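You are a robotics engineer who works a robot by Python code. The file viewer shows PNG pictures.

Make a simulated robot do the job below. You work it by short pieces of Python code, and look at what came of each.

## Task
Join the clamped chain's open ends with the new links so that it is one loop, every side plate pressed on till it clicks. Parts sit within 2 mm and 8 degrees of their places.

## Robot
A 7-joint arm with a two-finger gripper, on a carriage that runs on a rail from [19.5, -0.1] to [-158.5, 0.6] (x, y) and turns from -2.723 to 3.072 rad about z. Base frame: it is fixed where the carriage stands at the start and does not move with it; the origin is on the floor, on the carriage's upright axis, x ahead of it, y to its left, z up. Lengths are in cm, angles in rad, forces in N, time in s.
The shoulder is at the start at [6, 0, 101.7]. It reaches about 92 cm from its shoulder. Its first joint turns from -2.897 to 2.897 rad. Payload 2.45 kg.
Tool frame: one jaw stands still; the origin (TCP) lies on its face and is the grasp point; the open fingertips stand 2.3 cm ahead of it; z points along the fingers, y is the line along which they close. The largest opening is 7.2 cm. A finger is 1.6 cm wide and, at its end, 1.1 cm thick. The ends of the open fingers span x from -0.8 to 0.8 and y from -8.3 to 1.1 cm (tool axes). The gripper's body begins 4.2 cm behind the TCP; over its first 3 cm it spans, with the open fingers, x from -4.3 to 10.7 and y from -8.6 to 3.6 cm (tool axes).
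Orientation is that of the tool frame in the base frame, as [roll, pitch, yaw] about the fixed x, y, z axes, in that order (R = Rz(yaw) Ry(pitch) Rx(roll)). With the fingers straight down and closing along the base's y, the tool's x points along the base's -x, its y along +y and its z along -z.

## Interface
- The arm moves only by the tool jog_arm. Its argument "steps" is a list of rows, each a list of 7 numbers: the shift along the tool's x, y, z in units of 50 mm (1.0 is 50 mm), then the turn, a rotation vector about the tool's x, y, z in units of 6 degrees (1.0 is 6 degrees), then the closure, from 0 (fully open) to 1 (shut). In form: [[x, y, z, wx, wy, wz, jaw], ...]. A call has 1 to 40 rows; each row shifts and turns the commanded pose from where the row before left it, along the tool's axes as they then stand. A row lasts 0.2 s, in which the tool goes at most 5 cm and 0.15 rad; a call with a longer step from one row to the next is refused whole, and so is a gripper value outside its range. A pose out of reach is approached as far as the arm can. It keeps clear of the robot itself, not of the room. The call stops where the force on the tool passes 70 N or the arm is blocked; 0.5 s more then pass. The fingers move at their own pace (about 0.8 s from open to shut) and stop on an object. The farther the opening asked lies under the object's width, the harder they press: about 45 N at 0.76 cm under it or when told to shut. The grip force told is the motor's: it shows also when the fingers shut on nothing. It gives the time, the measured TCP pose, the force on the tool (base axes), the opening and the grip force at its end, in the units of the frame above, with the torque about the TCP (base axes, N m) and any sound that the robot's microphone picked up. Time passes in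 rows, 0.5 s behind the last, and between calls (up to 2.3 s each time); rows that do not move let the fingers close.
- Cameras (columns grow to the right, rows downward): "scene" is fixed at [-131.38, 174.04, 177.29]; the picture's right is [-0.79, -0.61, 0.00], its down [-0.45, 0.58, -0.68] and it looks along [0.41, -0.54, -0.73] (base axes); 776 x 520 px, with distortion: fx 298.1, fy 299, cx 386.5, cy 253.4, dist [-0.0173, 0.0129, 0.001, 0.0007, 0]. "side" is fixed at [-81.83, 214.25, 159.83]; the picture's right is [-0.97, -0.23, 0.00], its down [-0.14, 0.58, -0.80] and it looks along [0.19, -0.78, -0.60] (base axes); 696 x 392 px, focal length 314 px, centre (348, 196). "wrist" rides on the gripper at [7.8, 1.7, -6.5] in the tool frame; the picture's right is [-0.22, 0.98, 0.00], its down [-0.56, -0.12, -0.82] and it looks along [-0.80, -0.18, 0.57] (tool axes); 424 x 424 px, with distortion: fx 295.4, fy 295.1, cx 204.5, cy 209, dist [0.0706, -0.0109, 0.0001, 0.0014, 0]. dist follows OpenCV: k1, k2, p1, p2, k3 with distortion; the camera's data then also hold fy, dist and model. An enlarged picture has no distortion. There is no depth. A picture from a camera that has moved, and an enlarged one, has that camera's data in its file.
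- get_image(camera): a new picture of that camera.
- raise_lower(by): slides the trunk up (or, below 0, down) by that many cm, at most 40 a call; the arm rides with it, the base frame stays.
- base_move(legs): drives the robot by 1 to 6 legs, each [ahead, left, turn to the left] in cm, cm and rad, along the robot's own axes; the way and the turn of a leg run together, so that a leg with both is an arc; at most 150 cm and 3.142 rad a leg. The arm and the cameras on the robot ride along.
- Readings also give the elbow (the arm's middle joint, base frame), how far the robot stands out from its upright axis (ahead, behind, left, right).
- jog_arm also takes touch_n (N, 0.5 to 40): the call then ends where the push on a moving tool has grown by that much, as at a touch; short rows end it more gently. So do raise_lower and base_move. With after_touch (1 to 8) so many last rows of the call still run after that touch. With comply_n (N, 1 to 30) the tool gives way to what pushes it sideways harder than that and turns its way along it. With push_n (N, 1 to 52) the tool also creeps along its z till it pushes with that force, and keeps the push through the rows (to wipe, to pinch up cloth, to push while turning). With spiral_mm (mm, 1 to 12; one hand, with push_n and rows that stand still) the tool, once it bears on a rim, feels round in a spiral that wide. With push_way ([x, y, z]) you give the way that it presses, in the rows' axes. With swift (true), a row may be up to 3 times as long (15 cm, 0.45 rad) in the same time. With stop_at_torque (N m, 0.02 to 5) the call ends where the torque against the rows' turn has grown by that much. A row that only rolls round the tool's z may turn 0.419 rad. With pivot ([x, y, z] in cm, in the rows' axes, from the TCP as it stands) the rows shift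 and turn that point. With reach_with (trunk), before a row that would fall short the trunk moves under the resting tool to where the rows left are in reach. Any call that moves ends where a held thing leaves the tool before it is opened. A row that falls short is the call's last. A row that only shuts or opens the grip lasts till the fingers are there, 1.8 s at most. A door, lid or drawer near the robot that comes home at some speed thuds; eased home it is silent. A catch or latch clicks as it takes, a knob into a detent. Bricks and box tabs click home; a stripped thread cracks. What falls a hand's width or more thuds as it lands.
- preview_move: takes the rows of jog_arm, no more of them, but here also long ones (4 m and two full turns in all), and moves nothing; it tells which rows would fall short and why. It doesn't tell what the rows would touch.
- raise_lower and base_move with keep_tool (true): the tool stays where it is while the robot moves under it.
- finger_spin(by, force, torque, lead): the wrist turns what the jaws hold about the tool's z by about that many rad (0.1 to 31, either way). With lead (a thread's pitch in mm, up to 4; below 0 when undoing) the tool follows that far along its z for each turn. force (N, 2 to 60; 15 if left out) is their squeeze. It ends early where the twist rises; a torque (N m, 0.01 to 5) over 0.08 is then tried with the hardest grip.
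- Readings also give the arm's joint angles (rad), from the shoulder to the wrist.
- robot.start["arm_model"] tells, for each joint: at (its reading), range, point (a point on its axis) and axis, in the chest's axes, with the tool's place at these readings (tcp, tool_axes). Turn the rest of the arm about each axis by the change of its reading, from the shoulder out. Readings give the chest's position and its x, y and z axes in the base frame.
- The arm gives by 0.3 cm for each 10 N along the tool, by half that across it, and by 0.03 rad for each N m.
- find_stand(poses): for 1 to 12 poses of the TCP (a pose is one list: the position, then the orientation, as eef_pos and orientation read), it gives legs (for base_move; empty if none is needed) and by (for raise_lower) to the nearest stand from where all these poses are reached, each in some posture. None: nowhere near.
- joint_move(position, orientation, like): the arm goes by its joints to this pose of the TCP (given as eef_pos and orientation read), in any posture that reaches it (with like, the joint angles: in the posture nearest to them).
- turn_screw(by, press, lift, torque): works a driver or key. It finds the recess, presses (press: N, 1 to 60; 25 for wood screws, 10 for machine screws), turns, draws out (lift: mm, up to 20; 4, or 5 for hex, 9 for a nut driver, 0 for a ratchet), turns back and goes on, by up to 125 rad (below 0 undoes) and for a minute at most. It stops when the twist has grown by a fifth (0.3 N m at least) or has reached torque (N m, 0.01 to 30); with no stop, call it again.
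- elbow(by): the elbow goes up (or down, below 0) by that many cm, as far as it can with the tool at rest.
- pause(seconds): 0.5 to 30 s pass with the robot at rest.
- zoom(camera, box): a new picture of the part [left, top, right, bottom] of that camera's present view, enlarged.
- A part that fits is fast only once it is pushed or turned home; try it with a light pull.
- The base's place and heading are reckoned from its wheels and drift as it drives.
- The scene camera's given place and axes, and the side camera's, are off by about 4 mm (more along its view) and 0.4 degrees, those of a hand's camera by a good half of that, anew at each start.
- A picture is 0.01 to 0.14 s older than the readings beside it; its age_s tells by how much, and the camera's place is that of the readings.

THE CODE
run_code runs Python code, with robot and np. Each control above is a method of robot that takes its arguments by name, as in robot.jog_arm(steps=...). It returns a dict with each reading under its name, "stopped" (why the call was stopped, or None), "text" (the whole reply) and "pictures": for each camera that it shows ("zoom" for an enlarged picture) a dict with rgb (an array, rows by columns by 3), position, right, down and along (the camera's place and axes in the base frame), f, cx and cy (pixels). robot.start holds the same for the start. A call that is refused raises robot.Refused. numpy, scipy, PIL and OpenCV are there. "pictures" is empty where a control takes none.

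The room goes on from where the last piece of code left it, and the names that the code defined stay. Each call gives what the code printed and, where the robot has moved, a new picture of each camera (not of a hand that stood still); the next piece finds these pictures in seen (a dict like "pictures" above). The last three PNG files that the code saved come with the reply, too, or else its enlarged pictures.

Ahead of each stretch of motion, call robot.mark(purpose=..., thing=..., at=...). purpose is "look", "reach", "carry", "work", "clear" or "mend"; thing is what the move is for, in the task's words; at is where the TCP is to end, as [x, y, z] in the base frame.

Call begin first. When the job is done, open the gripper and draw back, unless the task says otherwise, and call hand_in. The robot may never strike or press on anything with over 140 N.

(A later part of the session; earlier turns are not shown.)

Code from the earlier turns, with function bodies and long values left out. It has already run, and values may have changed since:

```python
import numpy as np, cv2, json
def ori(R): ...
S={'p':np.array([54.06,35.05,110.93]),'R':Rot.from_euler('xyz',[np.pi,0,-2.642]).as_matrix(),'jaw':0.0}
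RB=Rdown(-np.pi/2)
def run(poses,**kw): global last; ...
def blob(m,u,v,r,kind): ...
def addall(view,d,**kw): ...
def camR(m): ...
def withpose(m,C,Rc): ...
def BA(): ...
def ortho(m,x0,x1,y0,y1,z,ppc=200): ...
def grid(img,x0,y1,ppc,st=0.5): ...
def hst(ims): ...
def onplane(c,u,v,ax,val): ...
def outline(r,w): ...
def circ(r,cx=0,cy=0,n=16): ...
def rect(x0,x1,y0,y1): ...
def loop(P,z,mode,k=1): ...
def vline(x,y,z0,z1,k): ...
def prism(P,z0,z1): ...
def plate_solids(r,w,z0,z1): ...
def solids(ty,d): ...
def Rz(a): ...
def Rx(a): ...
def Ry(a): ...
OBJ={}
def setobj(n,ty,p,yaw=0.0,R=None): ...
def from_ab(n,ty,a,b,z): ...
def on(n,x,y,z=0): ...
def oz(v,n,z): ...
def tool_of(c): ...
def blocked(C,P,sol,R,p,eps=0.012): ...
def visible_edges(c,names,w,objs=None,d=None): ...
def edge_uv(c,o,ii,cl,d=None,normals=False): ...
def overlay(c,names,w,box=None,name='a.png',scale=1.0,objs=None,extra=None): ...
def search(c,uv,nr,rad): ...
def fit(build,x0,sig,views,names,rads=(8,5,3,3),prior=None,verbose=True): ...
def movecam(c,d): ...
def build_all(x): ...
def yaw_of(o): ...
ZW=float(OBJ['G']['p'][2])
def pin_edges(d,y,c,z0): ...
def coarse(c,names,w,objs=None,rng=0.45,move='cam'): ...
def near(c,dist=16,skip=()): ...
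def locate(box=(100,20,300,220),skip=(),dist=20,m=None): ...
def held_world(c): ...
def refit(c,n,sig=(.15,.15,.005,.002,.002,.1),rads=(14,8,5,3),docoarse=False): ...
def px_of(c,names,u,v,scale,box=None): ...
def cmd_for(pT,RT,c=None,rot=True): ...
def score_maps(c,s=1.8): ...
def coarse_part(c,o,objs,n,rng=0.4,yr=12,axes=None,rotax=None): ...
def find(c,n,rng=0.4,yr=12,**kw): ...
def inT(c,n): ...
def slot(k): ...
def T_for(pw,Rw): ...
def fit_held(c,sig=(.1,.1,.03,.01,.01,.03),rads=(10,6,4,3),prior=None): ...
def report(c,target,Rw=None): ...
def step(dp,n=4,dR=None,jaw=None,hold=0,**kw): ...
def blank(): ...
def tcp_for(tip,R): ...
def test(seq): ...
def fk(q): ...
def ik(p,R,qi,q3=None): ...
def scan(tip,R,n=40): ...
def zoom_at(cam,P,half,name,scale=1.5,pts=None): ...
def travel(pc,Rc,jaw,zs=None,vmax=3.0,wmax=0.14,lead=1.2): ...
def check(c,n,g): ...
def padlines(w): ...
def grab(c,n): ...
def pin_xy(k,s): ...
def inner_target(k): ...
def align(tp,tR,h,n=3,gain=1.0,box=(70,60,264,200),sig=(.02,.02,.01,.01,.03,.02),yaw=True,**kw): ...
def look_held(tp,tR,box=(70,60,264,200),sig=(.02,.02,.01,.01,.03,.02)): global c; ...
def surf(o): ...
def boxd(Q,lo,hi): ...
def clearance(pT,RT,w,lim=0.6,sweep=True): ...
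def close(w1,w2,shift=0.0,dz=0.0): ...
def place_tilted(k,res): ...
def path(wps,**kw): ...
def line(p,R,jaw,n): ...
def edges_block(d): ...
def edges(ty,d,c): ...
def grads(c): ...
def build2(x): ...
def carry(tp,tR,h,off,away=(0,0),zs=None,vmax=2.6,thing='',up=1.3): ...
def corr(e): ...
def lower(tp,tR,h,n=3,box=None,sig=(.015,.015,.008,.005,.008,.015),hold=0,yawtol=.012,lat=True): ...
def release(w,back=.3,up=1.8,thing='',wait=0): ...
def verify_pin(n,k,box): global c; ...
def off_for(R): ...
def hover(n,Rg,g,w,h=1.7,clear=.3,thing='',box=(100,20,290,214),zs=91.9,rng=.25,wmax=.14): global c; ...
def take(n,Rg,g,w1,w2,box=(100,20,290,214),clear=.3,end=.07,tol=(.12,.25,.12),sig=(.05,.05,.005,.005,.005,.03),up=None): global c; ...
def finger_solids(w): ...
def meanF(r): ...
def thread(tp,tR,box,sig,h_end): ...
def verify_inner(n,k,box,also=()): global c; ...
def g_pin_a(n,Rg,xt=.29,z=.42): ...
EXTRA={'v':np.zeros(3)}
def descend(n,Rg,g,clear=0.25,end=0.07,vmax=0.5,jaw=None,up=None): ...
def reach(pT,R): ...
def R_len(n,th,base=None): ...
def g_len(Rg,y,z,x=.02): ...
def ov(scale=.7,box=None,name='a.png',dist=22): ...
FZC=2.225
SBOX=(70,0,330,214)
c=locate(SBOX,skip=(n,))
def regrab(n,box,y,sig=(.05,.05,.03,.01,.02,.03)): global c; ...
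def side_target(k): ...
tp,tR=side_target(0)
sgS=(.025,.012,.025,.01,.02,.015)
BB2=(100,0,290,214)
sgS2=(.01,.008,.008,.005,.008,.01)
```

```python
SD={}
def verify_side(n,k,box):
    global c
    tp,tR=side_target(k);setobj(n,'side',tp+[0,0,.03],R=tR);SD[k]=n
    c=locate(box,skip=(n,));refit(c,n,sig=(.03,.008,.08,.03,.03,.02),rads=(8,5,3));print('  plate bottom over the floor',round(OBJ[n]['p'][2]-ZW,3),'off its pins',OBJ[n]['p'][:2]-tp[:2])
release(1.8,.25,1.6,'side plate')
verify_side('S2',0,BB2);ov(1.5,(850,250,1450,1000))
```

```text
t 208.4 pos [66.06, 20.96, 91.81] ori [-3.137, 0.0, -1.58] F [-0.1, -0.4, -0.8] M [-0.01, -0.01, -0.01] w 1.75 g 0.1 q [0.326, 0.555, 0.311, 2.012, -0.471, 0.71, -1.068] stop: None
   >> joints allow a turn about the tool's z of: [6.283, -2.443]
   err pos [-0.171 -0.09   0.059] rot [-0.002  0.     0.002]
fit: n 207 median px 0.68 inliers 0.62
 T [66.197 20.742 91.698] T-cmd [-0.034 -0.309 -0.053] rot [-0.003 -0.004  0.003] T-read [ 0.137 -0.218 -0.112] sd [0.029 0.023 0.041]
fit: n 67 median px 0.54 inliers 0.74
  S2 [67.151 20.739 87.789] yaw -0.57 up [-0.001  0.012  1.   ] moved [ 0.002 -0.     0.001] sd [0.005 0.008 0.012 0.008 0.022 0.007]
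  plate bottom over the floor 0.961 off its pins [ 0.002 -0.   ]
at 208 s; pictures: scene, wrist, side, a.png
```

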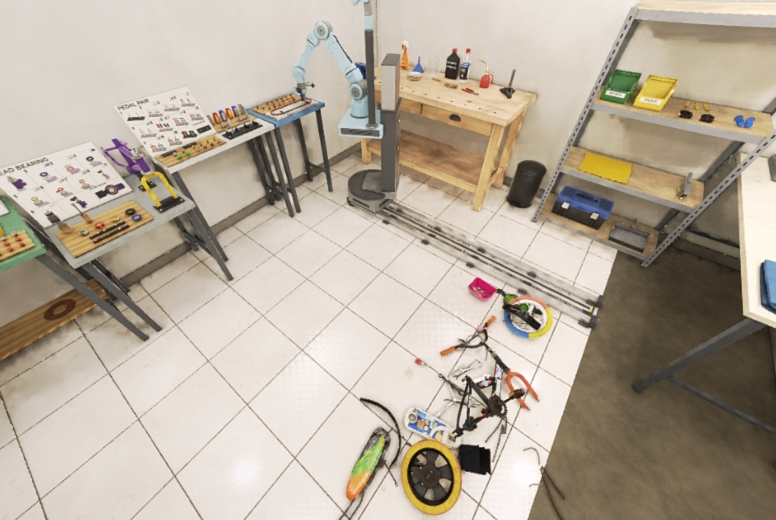

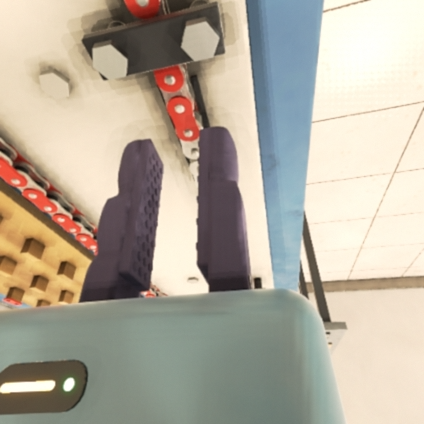

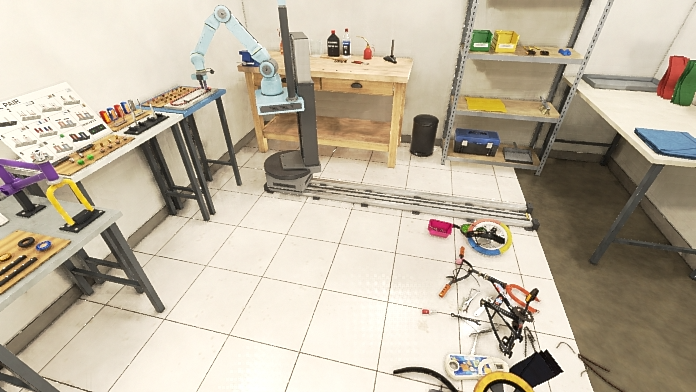

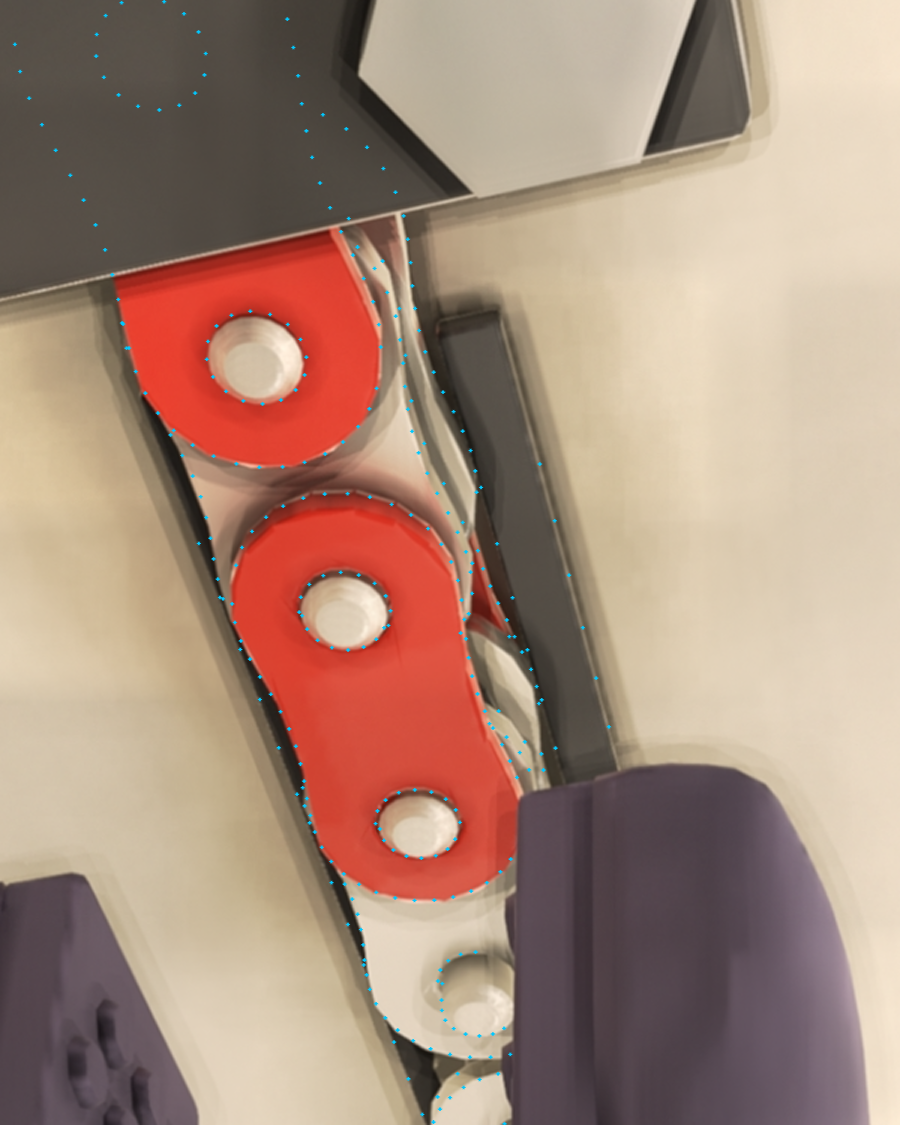

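```python
def descend2(n,Rg,g,clear=.32,end=.08,vmax=.5,oz=-.03):
    o=OBJ[n];jaw=S['jaw'];pT=o['p']-Rg@(g+[0,-end,0]);pc,Rc=cmd_for(pT,Rg,rot=False)
    if oz is not None: pc[2]=.75*(pT[2]-oz)+.25*pc[2]
    side=Rg@np.array([0,clear-end,0])+EXTRA['v'];EXTRA['v']=np.zeros(3);h=S['p'][2]-pc[2];up=np.array([0,0,1.])
    pl=path([(pc+side+up*h*.7,Rc,jaw),(pc+side+up*.05,Rc,jaw)],vmax=vmax,blend=.15)+[(pc+side*.4,Rc,jaw),(pc+side*.12,Rc,jaw)]
    return run(pl)
def look_part(n,box,g):
    global c
    c=locate(box,skip=(n,));refit(c,n,sig=(.04,.04,.003,.002,.002,.03),rads=(6,4,3));return check(c,n,g)[0]
n='S3';Rg=Rz(yaw_of(OBJ[n]))@RB;gS=np.array([.02,-.61,FZC]);g=gS
hover(n,Rg,g,1.8,h=1.3,clear=.35,thing='side plate',box=SBOX)
descend2(n,Rg,g,end=.05);q=look_part(n,SBOX,g)
ov(1.0,(700,300,1700,1200))
```

```text
clearance [('c3', 'fix', 0.53), ('c3', 'mov', 0.57), ('S3', 'fix', 0.38), ('S3', 'mov', 0.38)]
t 211.1 pos [92.15, 22.6, 91.0] ori [-3.139, 0.0, -1.58] F [-0.4, 0.0, 0.1] M [0.0, 0.0, 0.02] w 1.75 g 0.0 q [0.295, 1.136, 0.243, 0.759, -0.667, 1.497, -1.618] stop: None
   >> joints allow a turn about the tool's z of: [5.061, -1.396]
   err pos [ 0.015 -0.058  0.225] rot [-0.    -0.003  0.006]
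fit: n 234 median px 0.78 inliers 0.73
 T [92.156 22.454 90.83 ] T-cmd [ 0.021 -0.204  0.055] rot [ 0.005 -0.006  0.005] T-read [ 0.006 -0.146 -0.17 ] sd [0.023 0.012 0.019]
fit: n 81 median px 0.67 inliers 0.77
  S3 [93.155 22.454 87.22 ] yaw -0.42 up [0. 0. 1.] moved [-0.009  0.008 -0.   ] sd [0.004 0.006 0.005 0.002 0.002 0.006]
  total move [ 0.001 -0.022 -0.   ]
t 212.6 pos [92.34, 22.56, 89.6] ori [-3.139, 0.0, -1.58] F [0.3, 0.0, -0.4] M [0.01, -0.01, 0.0] w 1.75 g 0.1 q [0.293, 1.164, 0.241, 0.744, -0.663, 1.484, -1.613] stop: None
   >> joints allow a turn about the tool's z of: [5.061, -1.396]
   err pos [-0.103 -0.128  0.146] rot [-0.    -0.003  0.006]
fit: n 173 median px 0.83 inliers 0.66
 T [92.442 22.499 89.455] T-cmd [-0.    -0.189  0.001] rot [-0.001 -0.006  0.009] T-read [ 0.102 -0.061 -0.145] sd [0.022 0.012 0.02 ]
fit: n 71 median px 1.0 inliers 0.69
  S3 [93.186 22.473 87.22 ] yaw 0.53 up [0. 0. 1.] moved [0.031 0.019 0.   ] sd [0.004 0.006 0.003 0.002 0.002 0.007]
  in tool [ 0.02  -0.731  2.239] minus grip [-0.    -0.121  0.014]
at 213 s; pictures: scene, wrist, side, a.png
```

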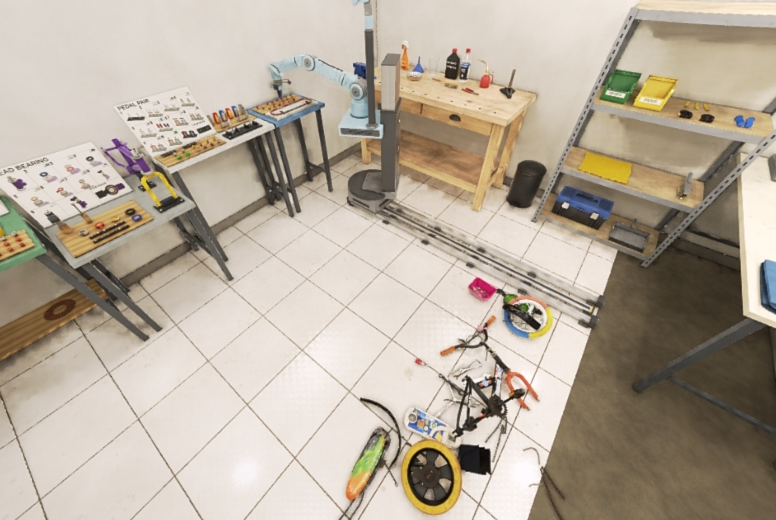

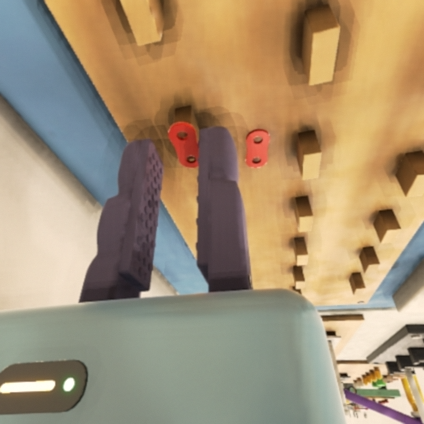

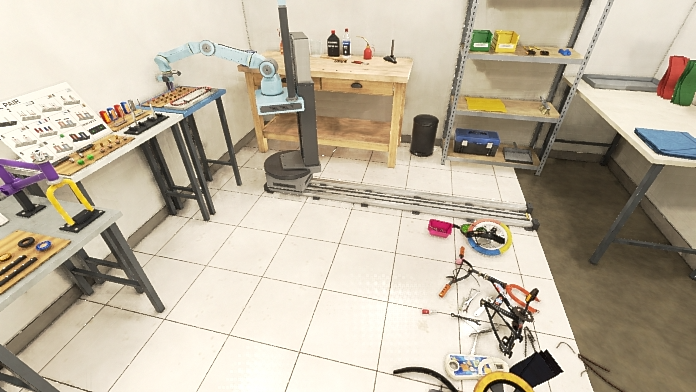

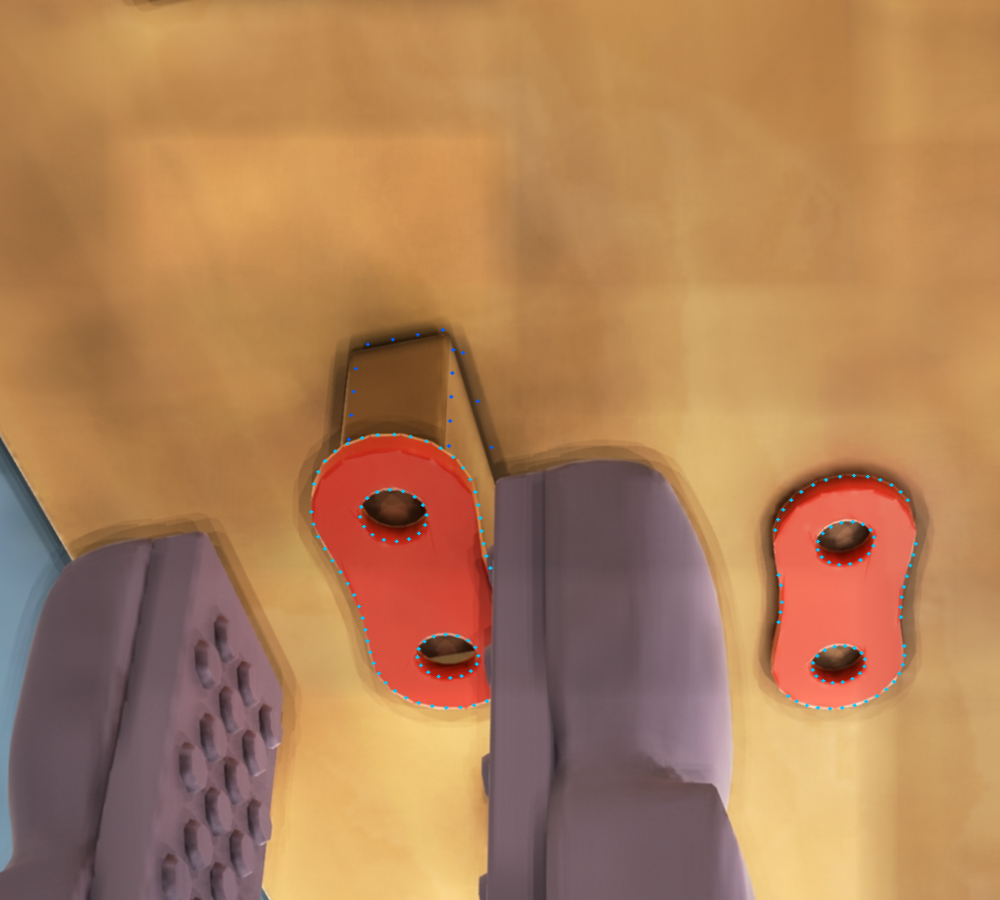

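```python
close(1.35,.25)
regrab(n,SBOX,-.615,sig=(.05,.03,.012,.005,.01,.03))
k=1;tp,tR=side_target(k)
OFFB=np.array([.04,-.21,-.04])
carry(tp,tR,.28+.5,OFFB,thing='side plate')
e,w=look_held(tp,tR,BB2,sgS);ov(.9)
```

```text
t 214.0 pos [92.39, 22.57, 89.52] ori [-3.139, 0.0, -1.58] F [0.0, -0.1, 0.4] M [0.0, -0.04, -0.02] w 0.95 g 29.2 q [0.291, 1.166, 0.241, 0.737, -0.665, 1.489, -1.616] stop: None
   >> mean force: [-0.07, -0.01, 0.07]
   >> joints allow a turn about the tool's z of: [5.061, -1.396]
   err pos [-0.053 -0.118  0.066] rot [-0.    -0.003  0.006]
fit: n 192 median px 0.67 inliers 0.74
 T [92.486 22.539 89.452] T-cmd [ 0.043 -0.148 -0.001] rot [ 0.002 -0.006  0.005] T-read [ 0.096 -0.031 -0.068] sd [0.023 0.011 0.021]
fit: n 50 median px 0.98 inliers 0.65
  S3 [93.139 22.486 87.219] yaw -0.3 up [ 0.001 -0.     1.   ] moved [ 0.005 -0.008 -0.001] sd [0.007 0.011 0.011 0.004 0.01  0.009]
  total move [ 0.025  0.012 -0.001]
  in tool [ 0.052 -0.64   2.237] minus grip [ 0.032 -0.03   0.012]
t 216.9 pos [66.36, 23.41, 90.85] ori [-3.134, 0.0, -1.588] F [-0.4, 0.7, -0.1] M [-0.03, 0.02, 0.0] w 0.95 g 28.4 q [0.279, 0.597, 0.319, 1.974, -0.501, 0.712, -0.991] stop: None
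   >> joints allow a turn about the tool's z of: [6.283, -2.443]
   err pos [-0.132 -0.13   0.039] rot [-0.002 -0.     0.003]
fit: n 281 median px 0.68 inliers 0.7
 T [66.473 23.265 90.794] T-cmd [-0.018 -0.275 -0.017] rot [-0.002 -0.004  0.004] T-read [ 0.113 -0.145 -0.056] sd [0.024 0.019 0.026]
fit: n 50 median px 0.79 inliers 0.69
  held [ 0.053 -0.636  2.246] d [0.001 0.004 0.009 0.    0.009 0.008] sd [0.016 0.006 0.017 0.01  0.008 0.008]
  PART-TARGET [-0.054 -0.068  0.797] rot deg [-0.604 -0.224 -0.213]
at 217 s; pictures: scene, wrist, side, a.png
```

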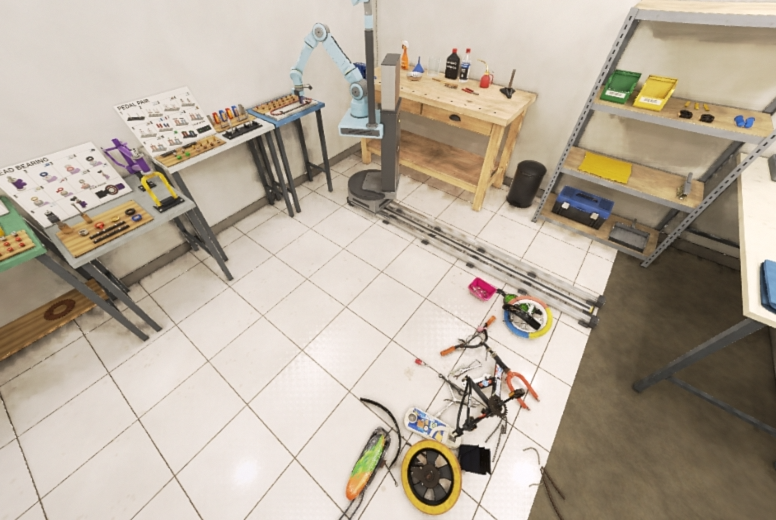

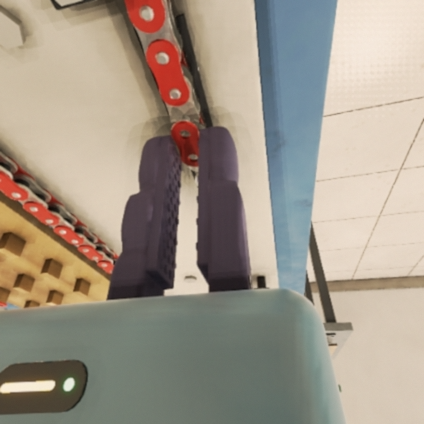

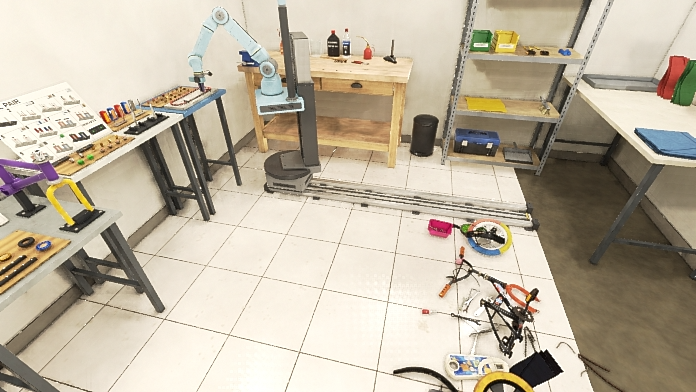

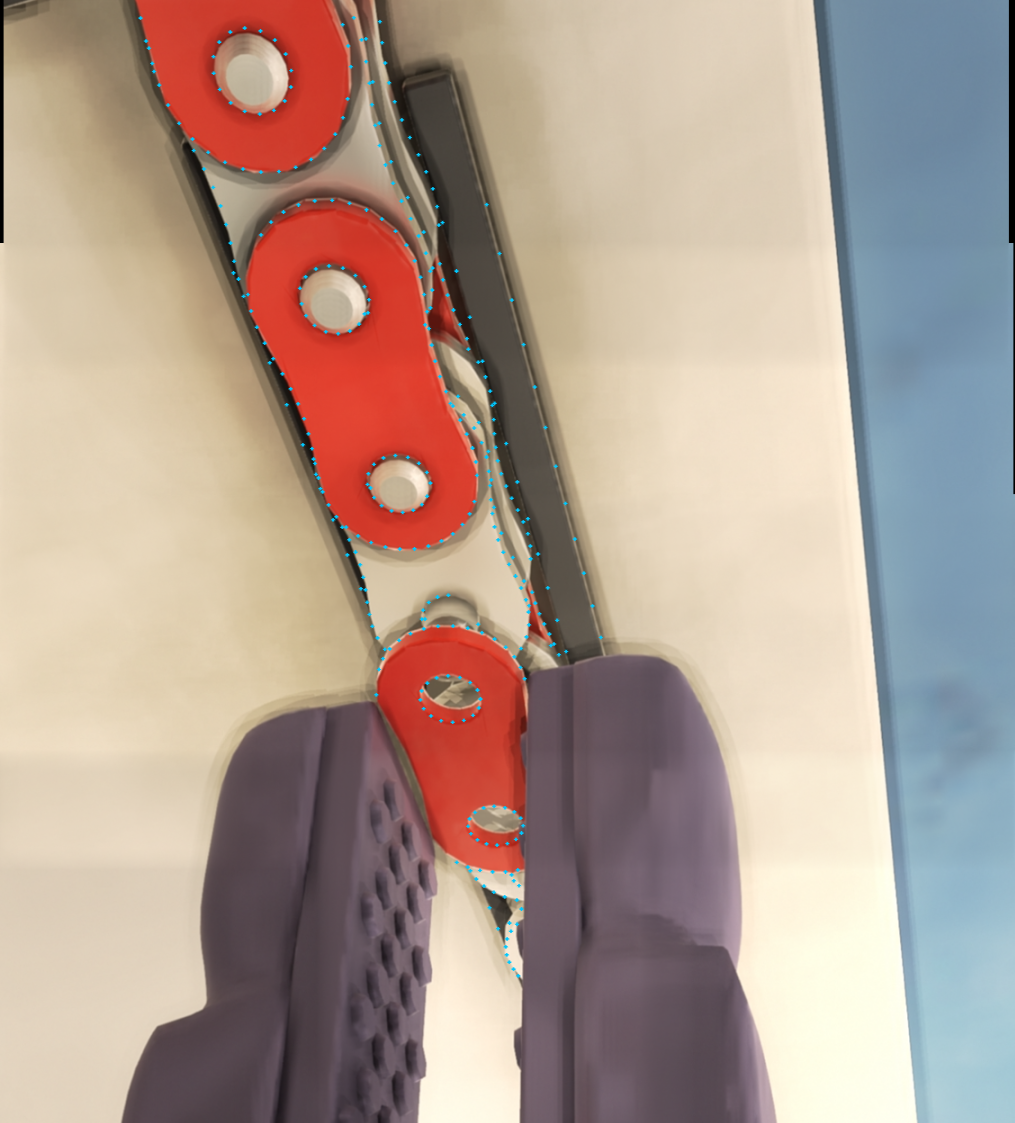

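```python
BIAS=np.array([-.012,-.04,.045]);te=tp+BIAS
e,w=lower(te,tR,.28+.1,n=3,box=BB2,sig=sgS2);ov(1.5,(850,450,1450,1100))
```

```text
PART-TARGET [-0.042 -0.028  0.752] rot deg [-0.604 -0.224 -0.213]
t 217.7 pos [66.32, 23.44, 90.43] ori [-3.137, -0.001, -1.588] F [0.6, 0.9, 0.4] M [0.0, 0.01, -0.02] w 0.95 g 29.3 q [0.278, 0.604, 0.316, 1.976, -0.501, 0.703, -0.984] stop: None
   >> joints allow a turn about the tool's z of: [6.283, -2.443]
   err pos [-0.191 -0.113 -0.009] rot [-0.003  0.003  0.003]
fit: n 276 median px 0.7 inliers 0.68
 T [66.484 23.287 90.428] T-cmd [-0.027 -0.266 -0.011] rot [-0.004 -0.003  0.003] T-read [ 0.164 -0.153 -0.002] sd [0.023 0.019 0.025]
fit: n 52 median px 0.96 inliers 0.65
  held [ 0.053 -0.635  2.246] d [-0.     0.001  0.    -0.     0.002  0.001] sd [0.007 0.005 0.007 0.005 0.006 0.007]
  PART-TARGET [-0.033 -0.011  0.386] rot deg [-0.82  -0.192 -0.325]
at 218 s; pictures: scene, wrist, side, a.png
```

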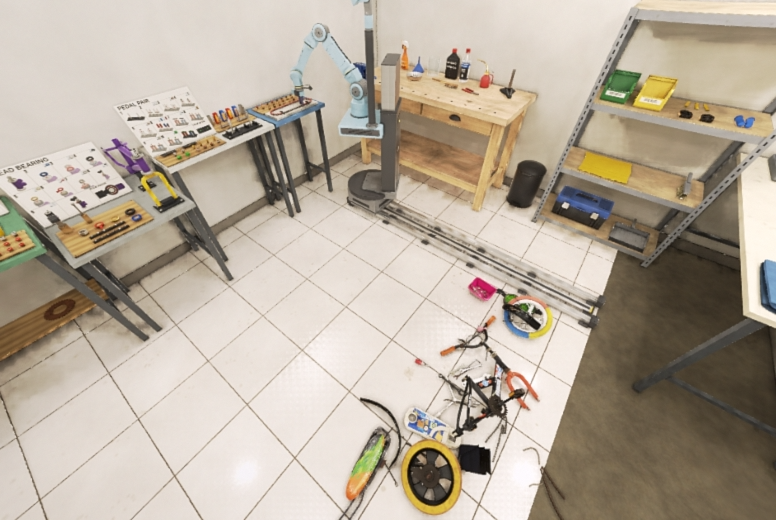

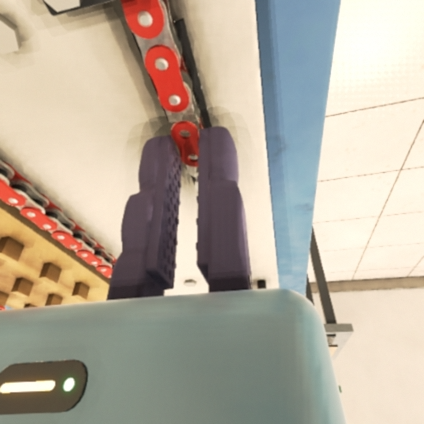

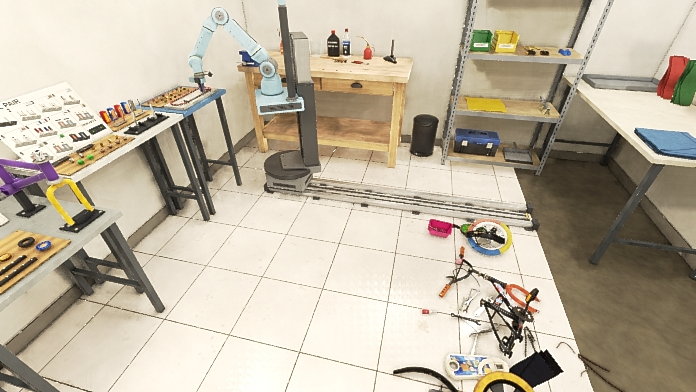

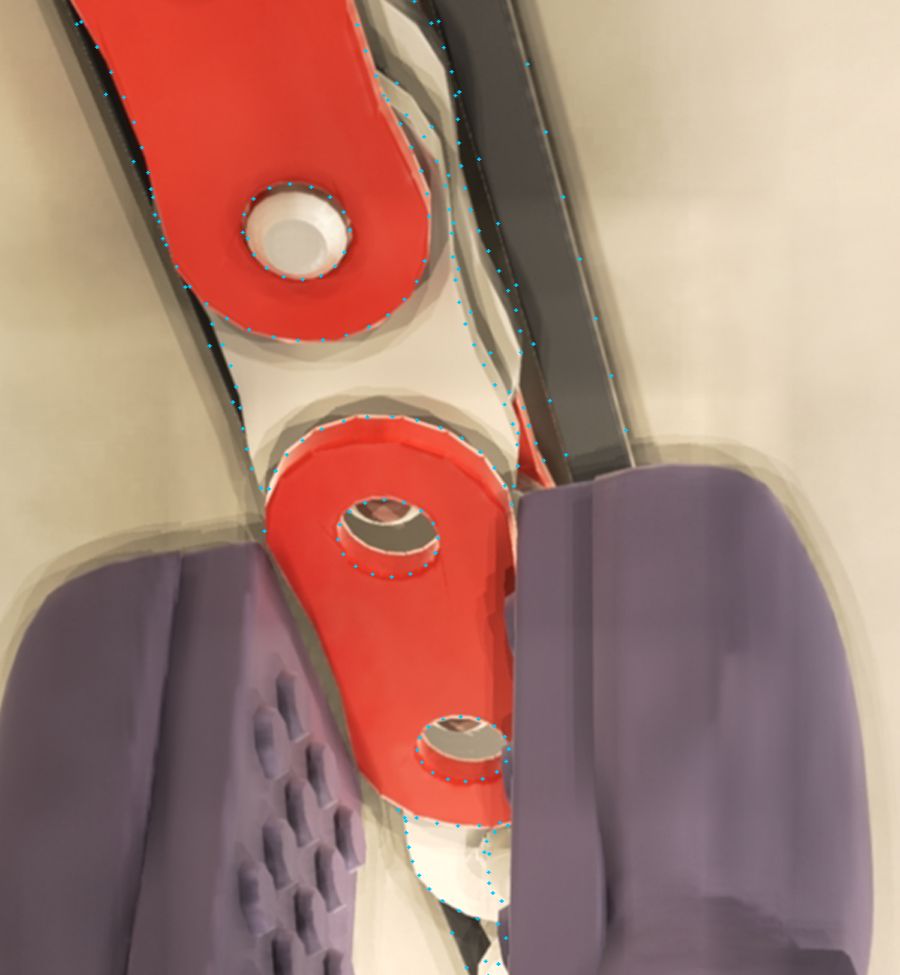

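```python
r=step([.018,0,-.30],n=4,hold=2)
e,w=look_held(te,tR,BB2,sgS2);ov(1.5,(850,450,1450,1100))
```

```text
t 219.0 pos [66.42, 23.42, 90.32] ori [-3.135, 0.0, -1.588] F [0.2, -0.2, 0.7] M [0.05, -0.03, 0.02] w 0.95 g 29.5 q [0.276, 0.607, 0.312, 1.976, -0.503, 0.695, -0.979] stop: None
   >> mean force: [0.21, 0.17, 1.09]
   >> joints allow a turn about the tool's z of: [6.283, -2.443]
   err pos [-0.109 -0.133  0.181] rot [-0.002  0.001  0.003]
fit: n 264 median px 0.83 inliers 0.66
 T [66.501 23.291 90.19 ] T-cmd [-0.027 -0.262  0.051] rot [-0.002 -0.003  0.002] T-read [ 0.081 -0.129 -0.13 ] sd [0.023 0.018 0.025]
fit: n 50 median px 0.66 inliers 0.81
  held [ 0.05  -0.633  2.245] d [-0.003  0.002 -0.001 -0.    -0.     0.001] sd [0.007 0.005 0.007 0.005 0.005 0.007]
  PART-TARGET [-0.018 -0.001  0.148] rot deg [-0.704 -0.168 -0.437]
at 219 s; pictures: scene, wrist, side, a.png
```

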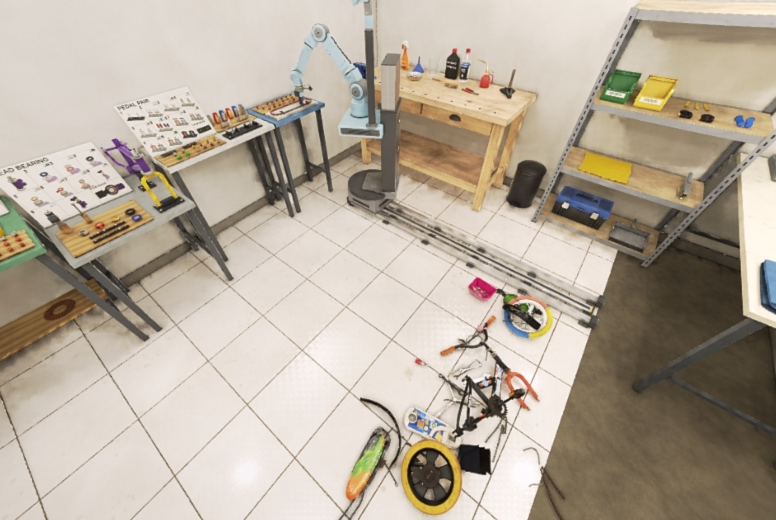

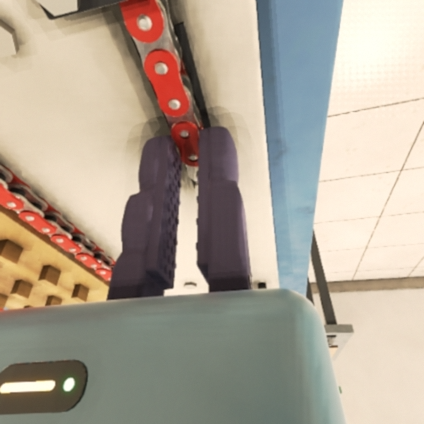

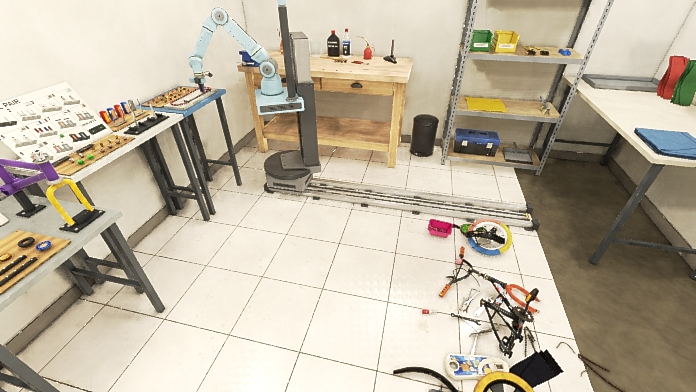

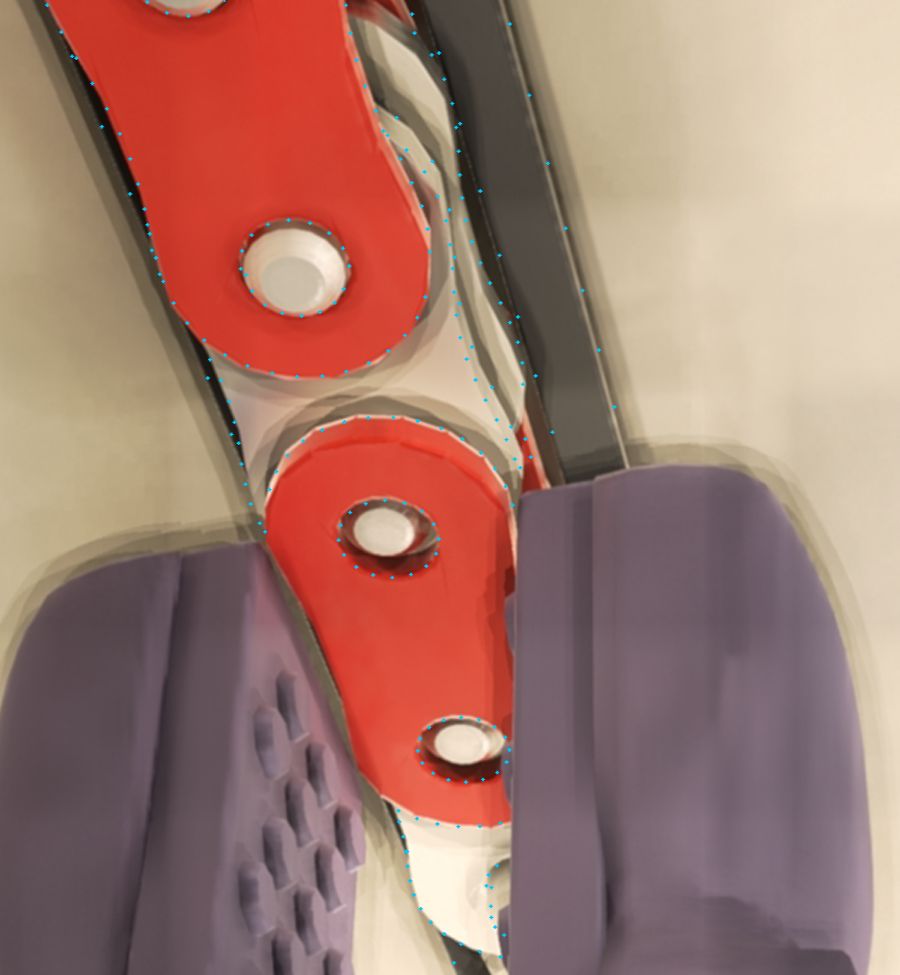

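```python
def press(d=.65,pull=.07,n=5):
    robot.mark(purpose='work',thing='side plate',at=[float(v) for v in S['p']-[0,0,.12]])
    r=step([0,0,-d],n=n,hold=1);heard='snap' in r['text'] or 'click' in r['text']
    if heard: r=step([0,0,d+pull],n=3,hold=2)
    return heard
print(press())
e,w=look_held(te,tR,BB2,(.02,.01,.03,.01,.02,.01));ov(1.5,(850,450,1450,1100))
```

```text
t 220.3 pos [66.38, 23.41, 90.02] ori [-3.131, -0.001, -1.588] F [-1.9, -1.4, 12.3] M [-0.1, -0.07, 0.0] w 0.95 g 29.3 q [0.269, 0.613, 0.307, 1.976, -0.506, 0.686, -0.97] stop: None
   >> joints allow a turn about the tool's z of: [6.283, -2.443]
   >> heard: snap
   err pos [-0.149 -0.143  0.531] rot [-0.003 -0.003  0.003]
t 221.4 pos [66.39, 23.5, 90.11] ori [-3.137, 0.002, -1.589] F [-0.2, 0.6, -3.1] M [0.05, 0.02, -0.03] w 0.95 g 29.2 q [0.276, 0.611, 0.314, 1.976, -0.501, 0.695, -0.981] stop: None
   >> mean force: [0.02, 0.54, -3.31]
   >> joints allow a turn about the tool's z of: [6.283, -2.443]
   err pos [-0.139 -0.053 -0.099] rot [0.    0.003 0.002]
True
fit: n 252 median px 0.72 inliers 0.62
 T [66.514 23.329 90.08 ] T-cmd [-0.015 -0.224 -0.129] rot [-0.001 -0.003  0.004] T-read [ 0.124 -0.171 -0.03 ] sd [0.022 0.019 0.024]
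fit: n 48 median px 0.4 inliers 0.76
  held [ 0.049 -0.634  2.238] d [-0.001 -0.001 -0.007 -0.001 -0.005 -0.001] sd [0.014 0.006 0.017 0.01  0.007 0.006]
  PART-TARGET [-0.004  0.043  0.045] rot deg [-0.318 -0.133 -0.262]
at 221 s; pictures: scene, wrist, side, a.png
```

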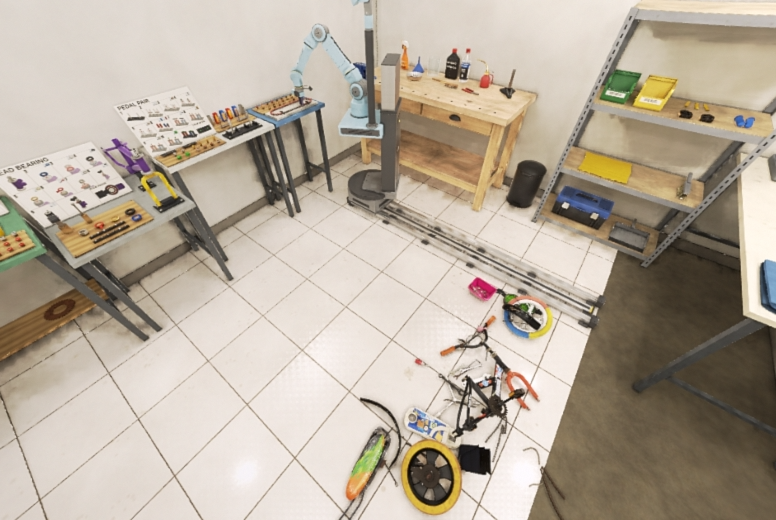

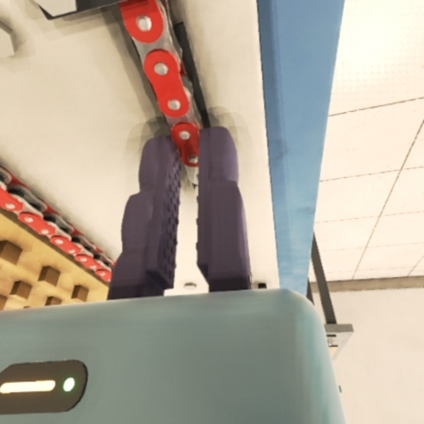

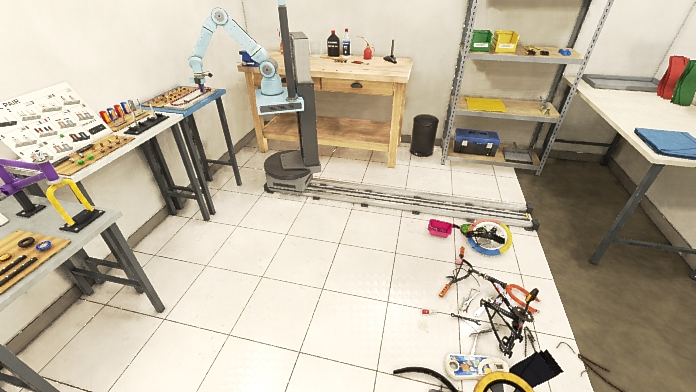

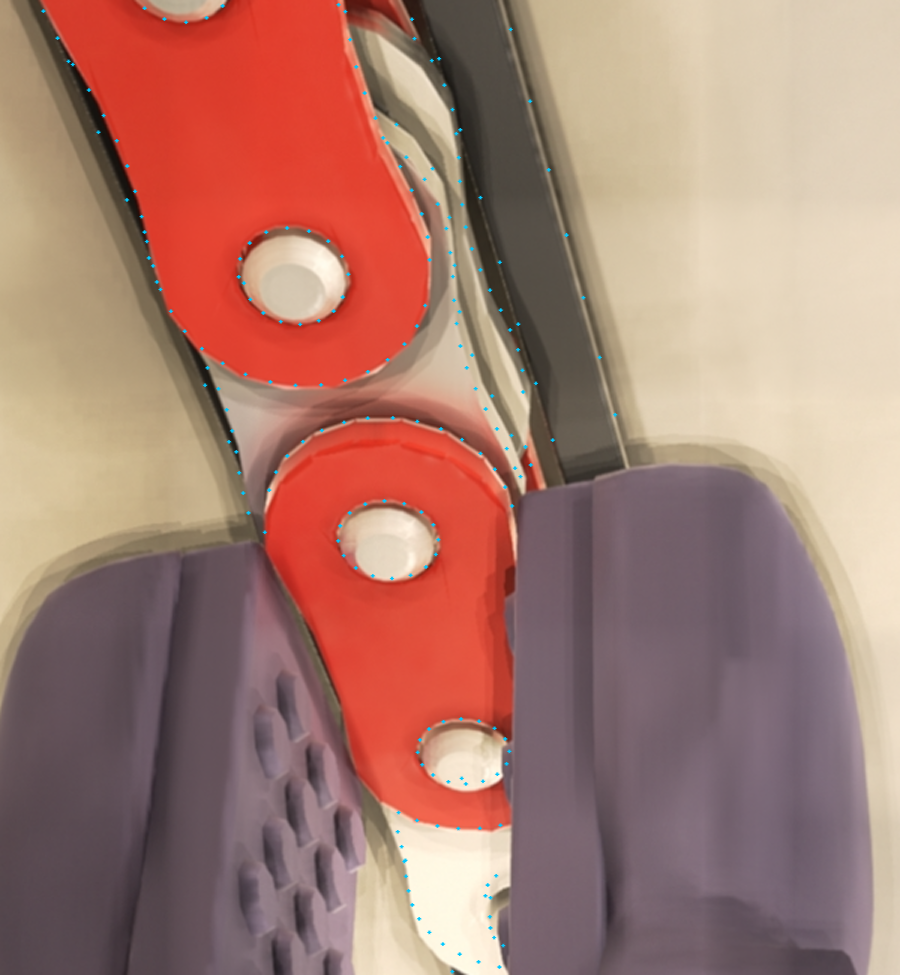

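```python
release(1.8,.25,1.6,'side plate')
verify_side('S3',1,BB2);ov(1.0,(750,0,1550,1000))
n='S5'
for a,b in((0,0),(2,0),(2,2),(3,0),(3,2),(0,5)):
    Rg=Rz(yaw_of(OBJ[n]))@Ry(-np.radians(a))@Rx(np.radians(b))@RB;pT=OBJ[n]['p']-Rg@gS;print(a,b,reach(pT,Rg),reach(pT+[-.3,0,1.3],Rg))
```

```text
t 223.2 pos [66.16, 23.53, 91.84] ori [-3.137, 0.002, -1.589] F [0.3, -0.3, -0.1] M [-0.01, -0.01, 0.03] w 1.75 g 0.0 q [0.288, 0.576, 0.33, 1.976, -0.494, 0.735, -1.005] stop: None
   >> joints allow a turn about the tool's z of: [6.283, -2.443]
   err pos [-0.119 -0.028  0.033] rot [0.    0.003 0.002]
fit: n 323 median px 0.75 inliers 0.72
 T [66.245 23.252 91.759] T-cmd [-0.033 -0.305 -0.048] rot [-0.001 -0.002  0.003] T-read [ 0.085 -0.278 -0.081] sd [0.026 0.019 0.03 ]
fit: n 65 median px 0.53 inliers 0.86
  S3 [67.198 23.269 87.79 ] yaw -0.92 up [-0.002  0.003  1.   ] moved [ 0.011 -0.001  0.002] sd [0.005 0.008 0.012 0.008 0.022 0.007]
  plate bottom over the floor 0.962 off its pins [ 0.011 -0.001]
0 0 73.95 73.8
2 0 73.28 73.12
2 2 73.05 72.9
3 0 72.94 72.79
3 2 72.72 72.56
0 5 73.4 73.24
at 223 s; pictures: scene, wrist, side, a.png
```

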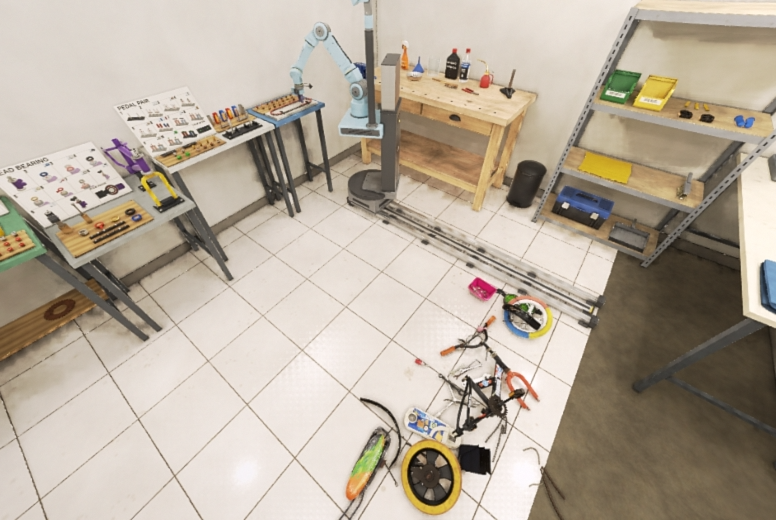

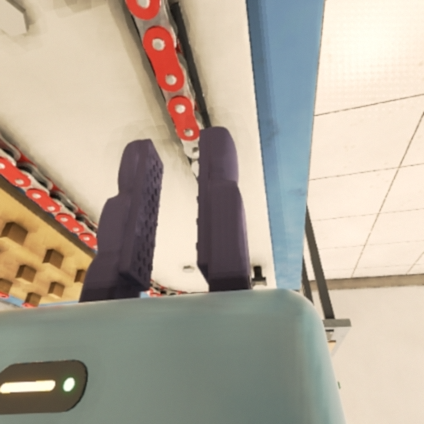

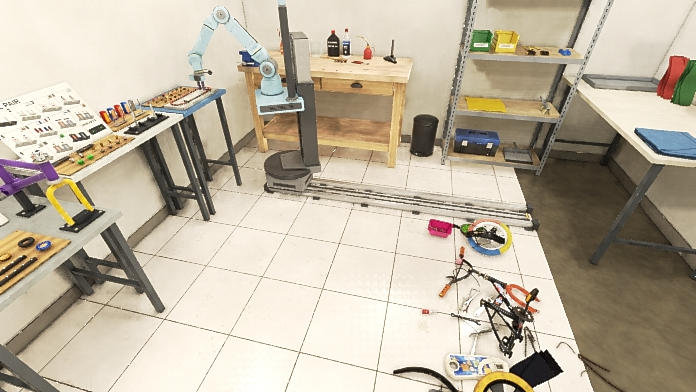

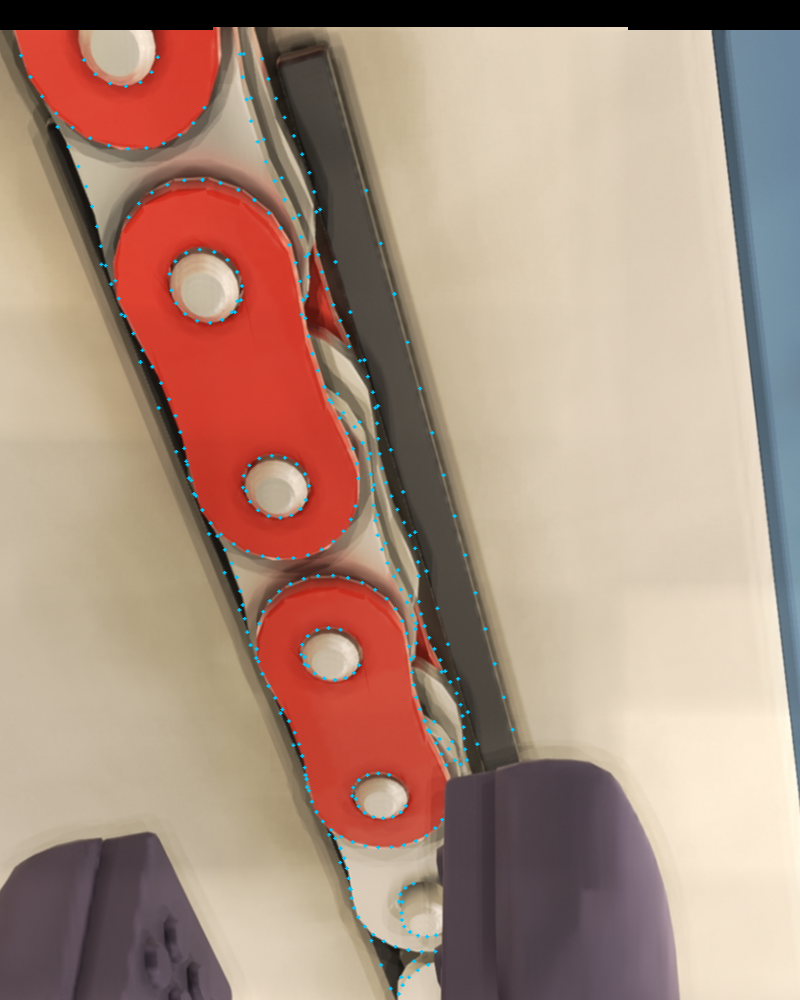

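```python
n='S5';Rg=Rz(yaw_of(OBJ[n]))@Ry(-np.radians(3.2))@Rx(np.radians(1.5))@RB;g=np.array([.02,-.61,2.215])
hover(n,Rg,g,2.1,h=1.3,clear=.35,thing='side plate',box=SBOX)
print(OBJ['c5']['p'])
descend2(n,Rg,g,end=.12);q=look_part(n,SBOX,g)
ov(1.0,(700,300,1700,1200))
```

```text
clearance [('c5', 'mov', 0.56), ('S5', 'fix', 0.38)]
t 225.9 pos [91.59, 31.82, 90.93] ori [-3.087, 0.027, -1.481] F [0.0, 0.4, -0.3] M [-0.04, 0.01, -0.02] w 2.04 g 0.1 q [0.159, 1.234, 0.265, 0.553, -0.712, 1.562, -1.635] stop: None
   >> joints allow a turn about the tool's z of: [4.887, -1.396]
   err pos [-0.215 -0.028  0.212] rot [0.001 0.001 0.006]
fit: n 237 median px 0.99 inliers 0.64
 T [91.73  31.709 90.682] T-cmd [-0.075 -0.14  -0.036] rot [ 0.005 -0.002  0.004] T-read [ 0.14  -0.111 -0.248] sd [0.017 0.013 0.018]
fit: n 85 median px 0.76 inliers 0.69
  S5 [92.932 31.806 87.22 ] yaw 4.18 up [ 0. -0.  1.] moved [-0.001  0.005 -0.   ] sd [0.004 0.007 0.005 0.002 0.002 0.007]
  total move [-0.011 -0.005 -0.   ]
[93.174 31.875 85.819]
t 227.7 pos [92.17, 31.88, 89.51] ori [-3.085, 0.027, -1.482] F [-0.3, 0.3, 0.0] M [-0.03, 0.03, -0.01] w 2.04 g 0.1 q [0.155, 1.271, 0.264, 0.513, -0.712, 1.564, -1.644] stop: None
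   >> joints allow a turn about the tool's z of: [4.887, -1.396]
   err pos [0.033 0.044 0.09 ] rot [ 0.001 -0.001  0.005]
fit: n 198 median px 0.85 inliers 0.74
 T [92.139 31.749 89.297] T-cmd [ 0.001 -0.087 -0.124] rot [ 0.006 -0.003  0.004] T-read [-0.031 -0.131 -0.213] sd [0.015 0.009 0.016]
fit: n 73 median px 0.65 inliers 0.71
  S5 [92.929 31.803 87.22 ] yaw 4.48 up [ 0. -0.  1.] moved [-0.003 -0.003 -0.   ] sd [0.004 0.006 0.003 0.002 0.002 0.007]
  in tool [ 0.082 -0.668  2.119] minus grip [ 0.062 -0.058 -0.096]
at 228 s; pictures: scene, wrist, side, a.png
```

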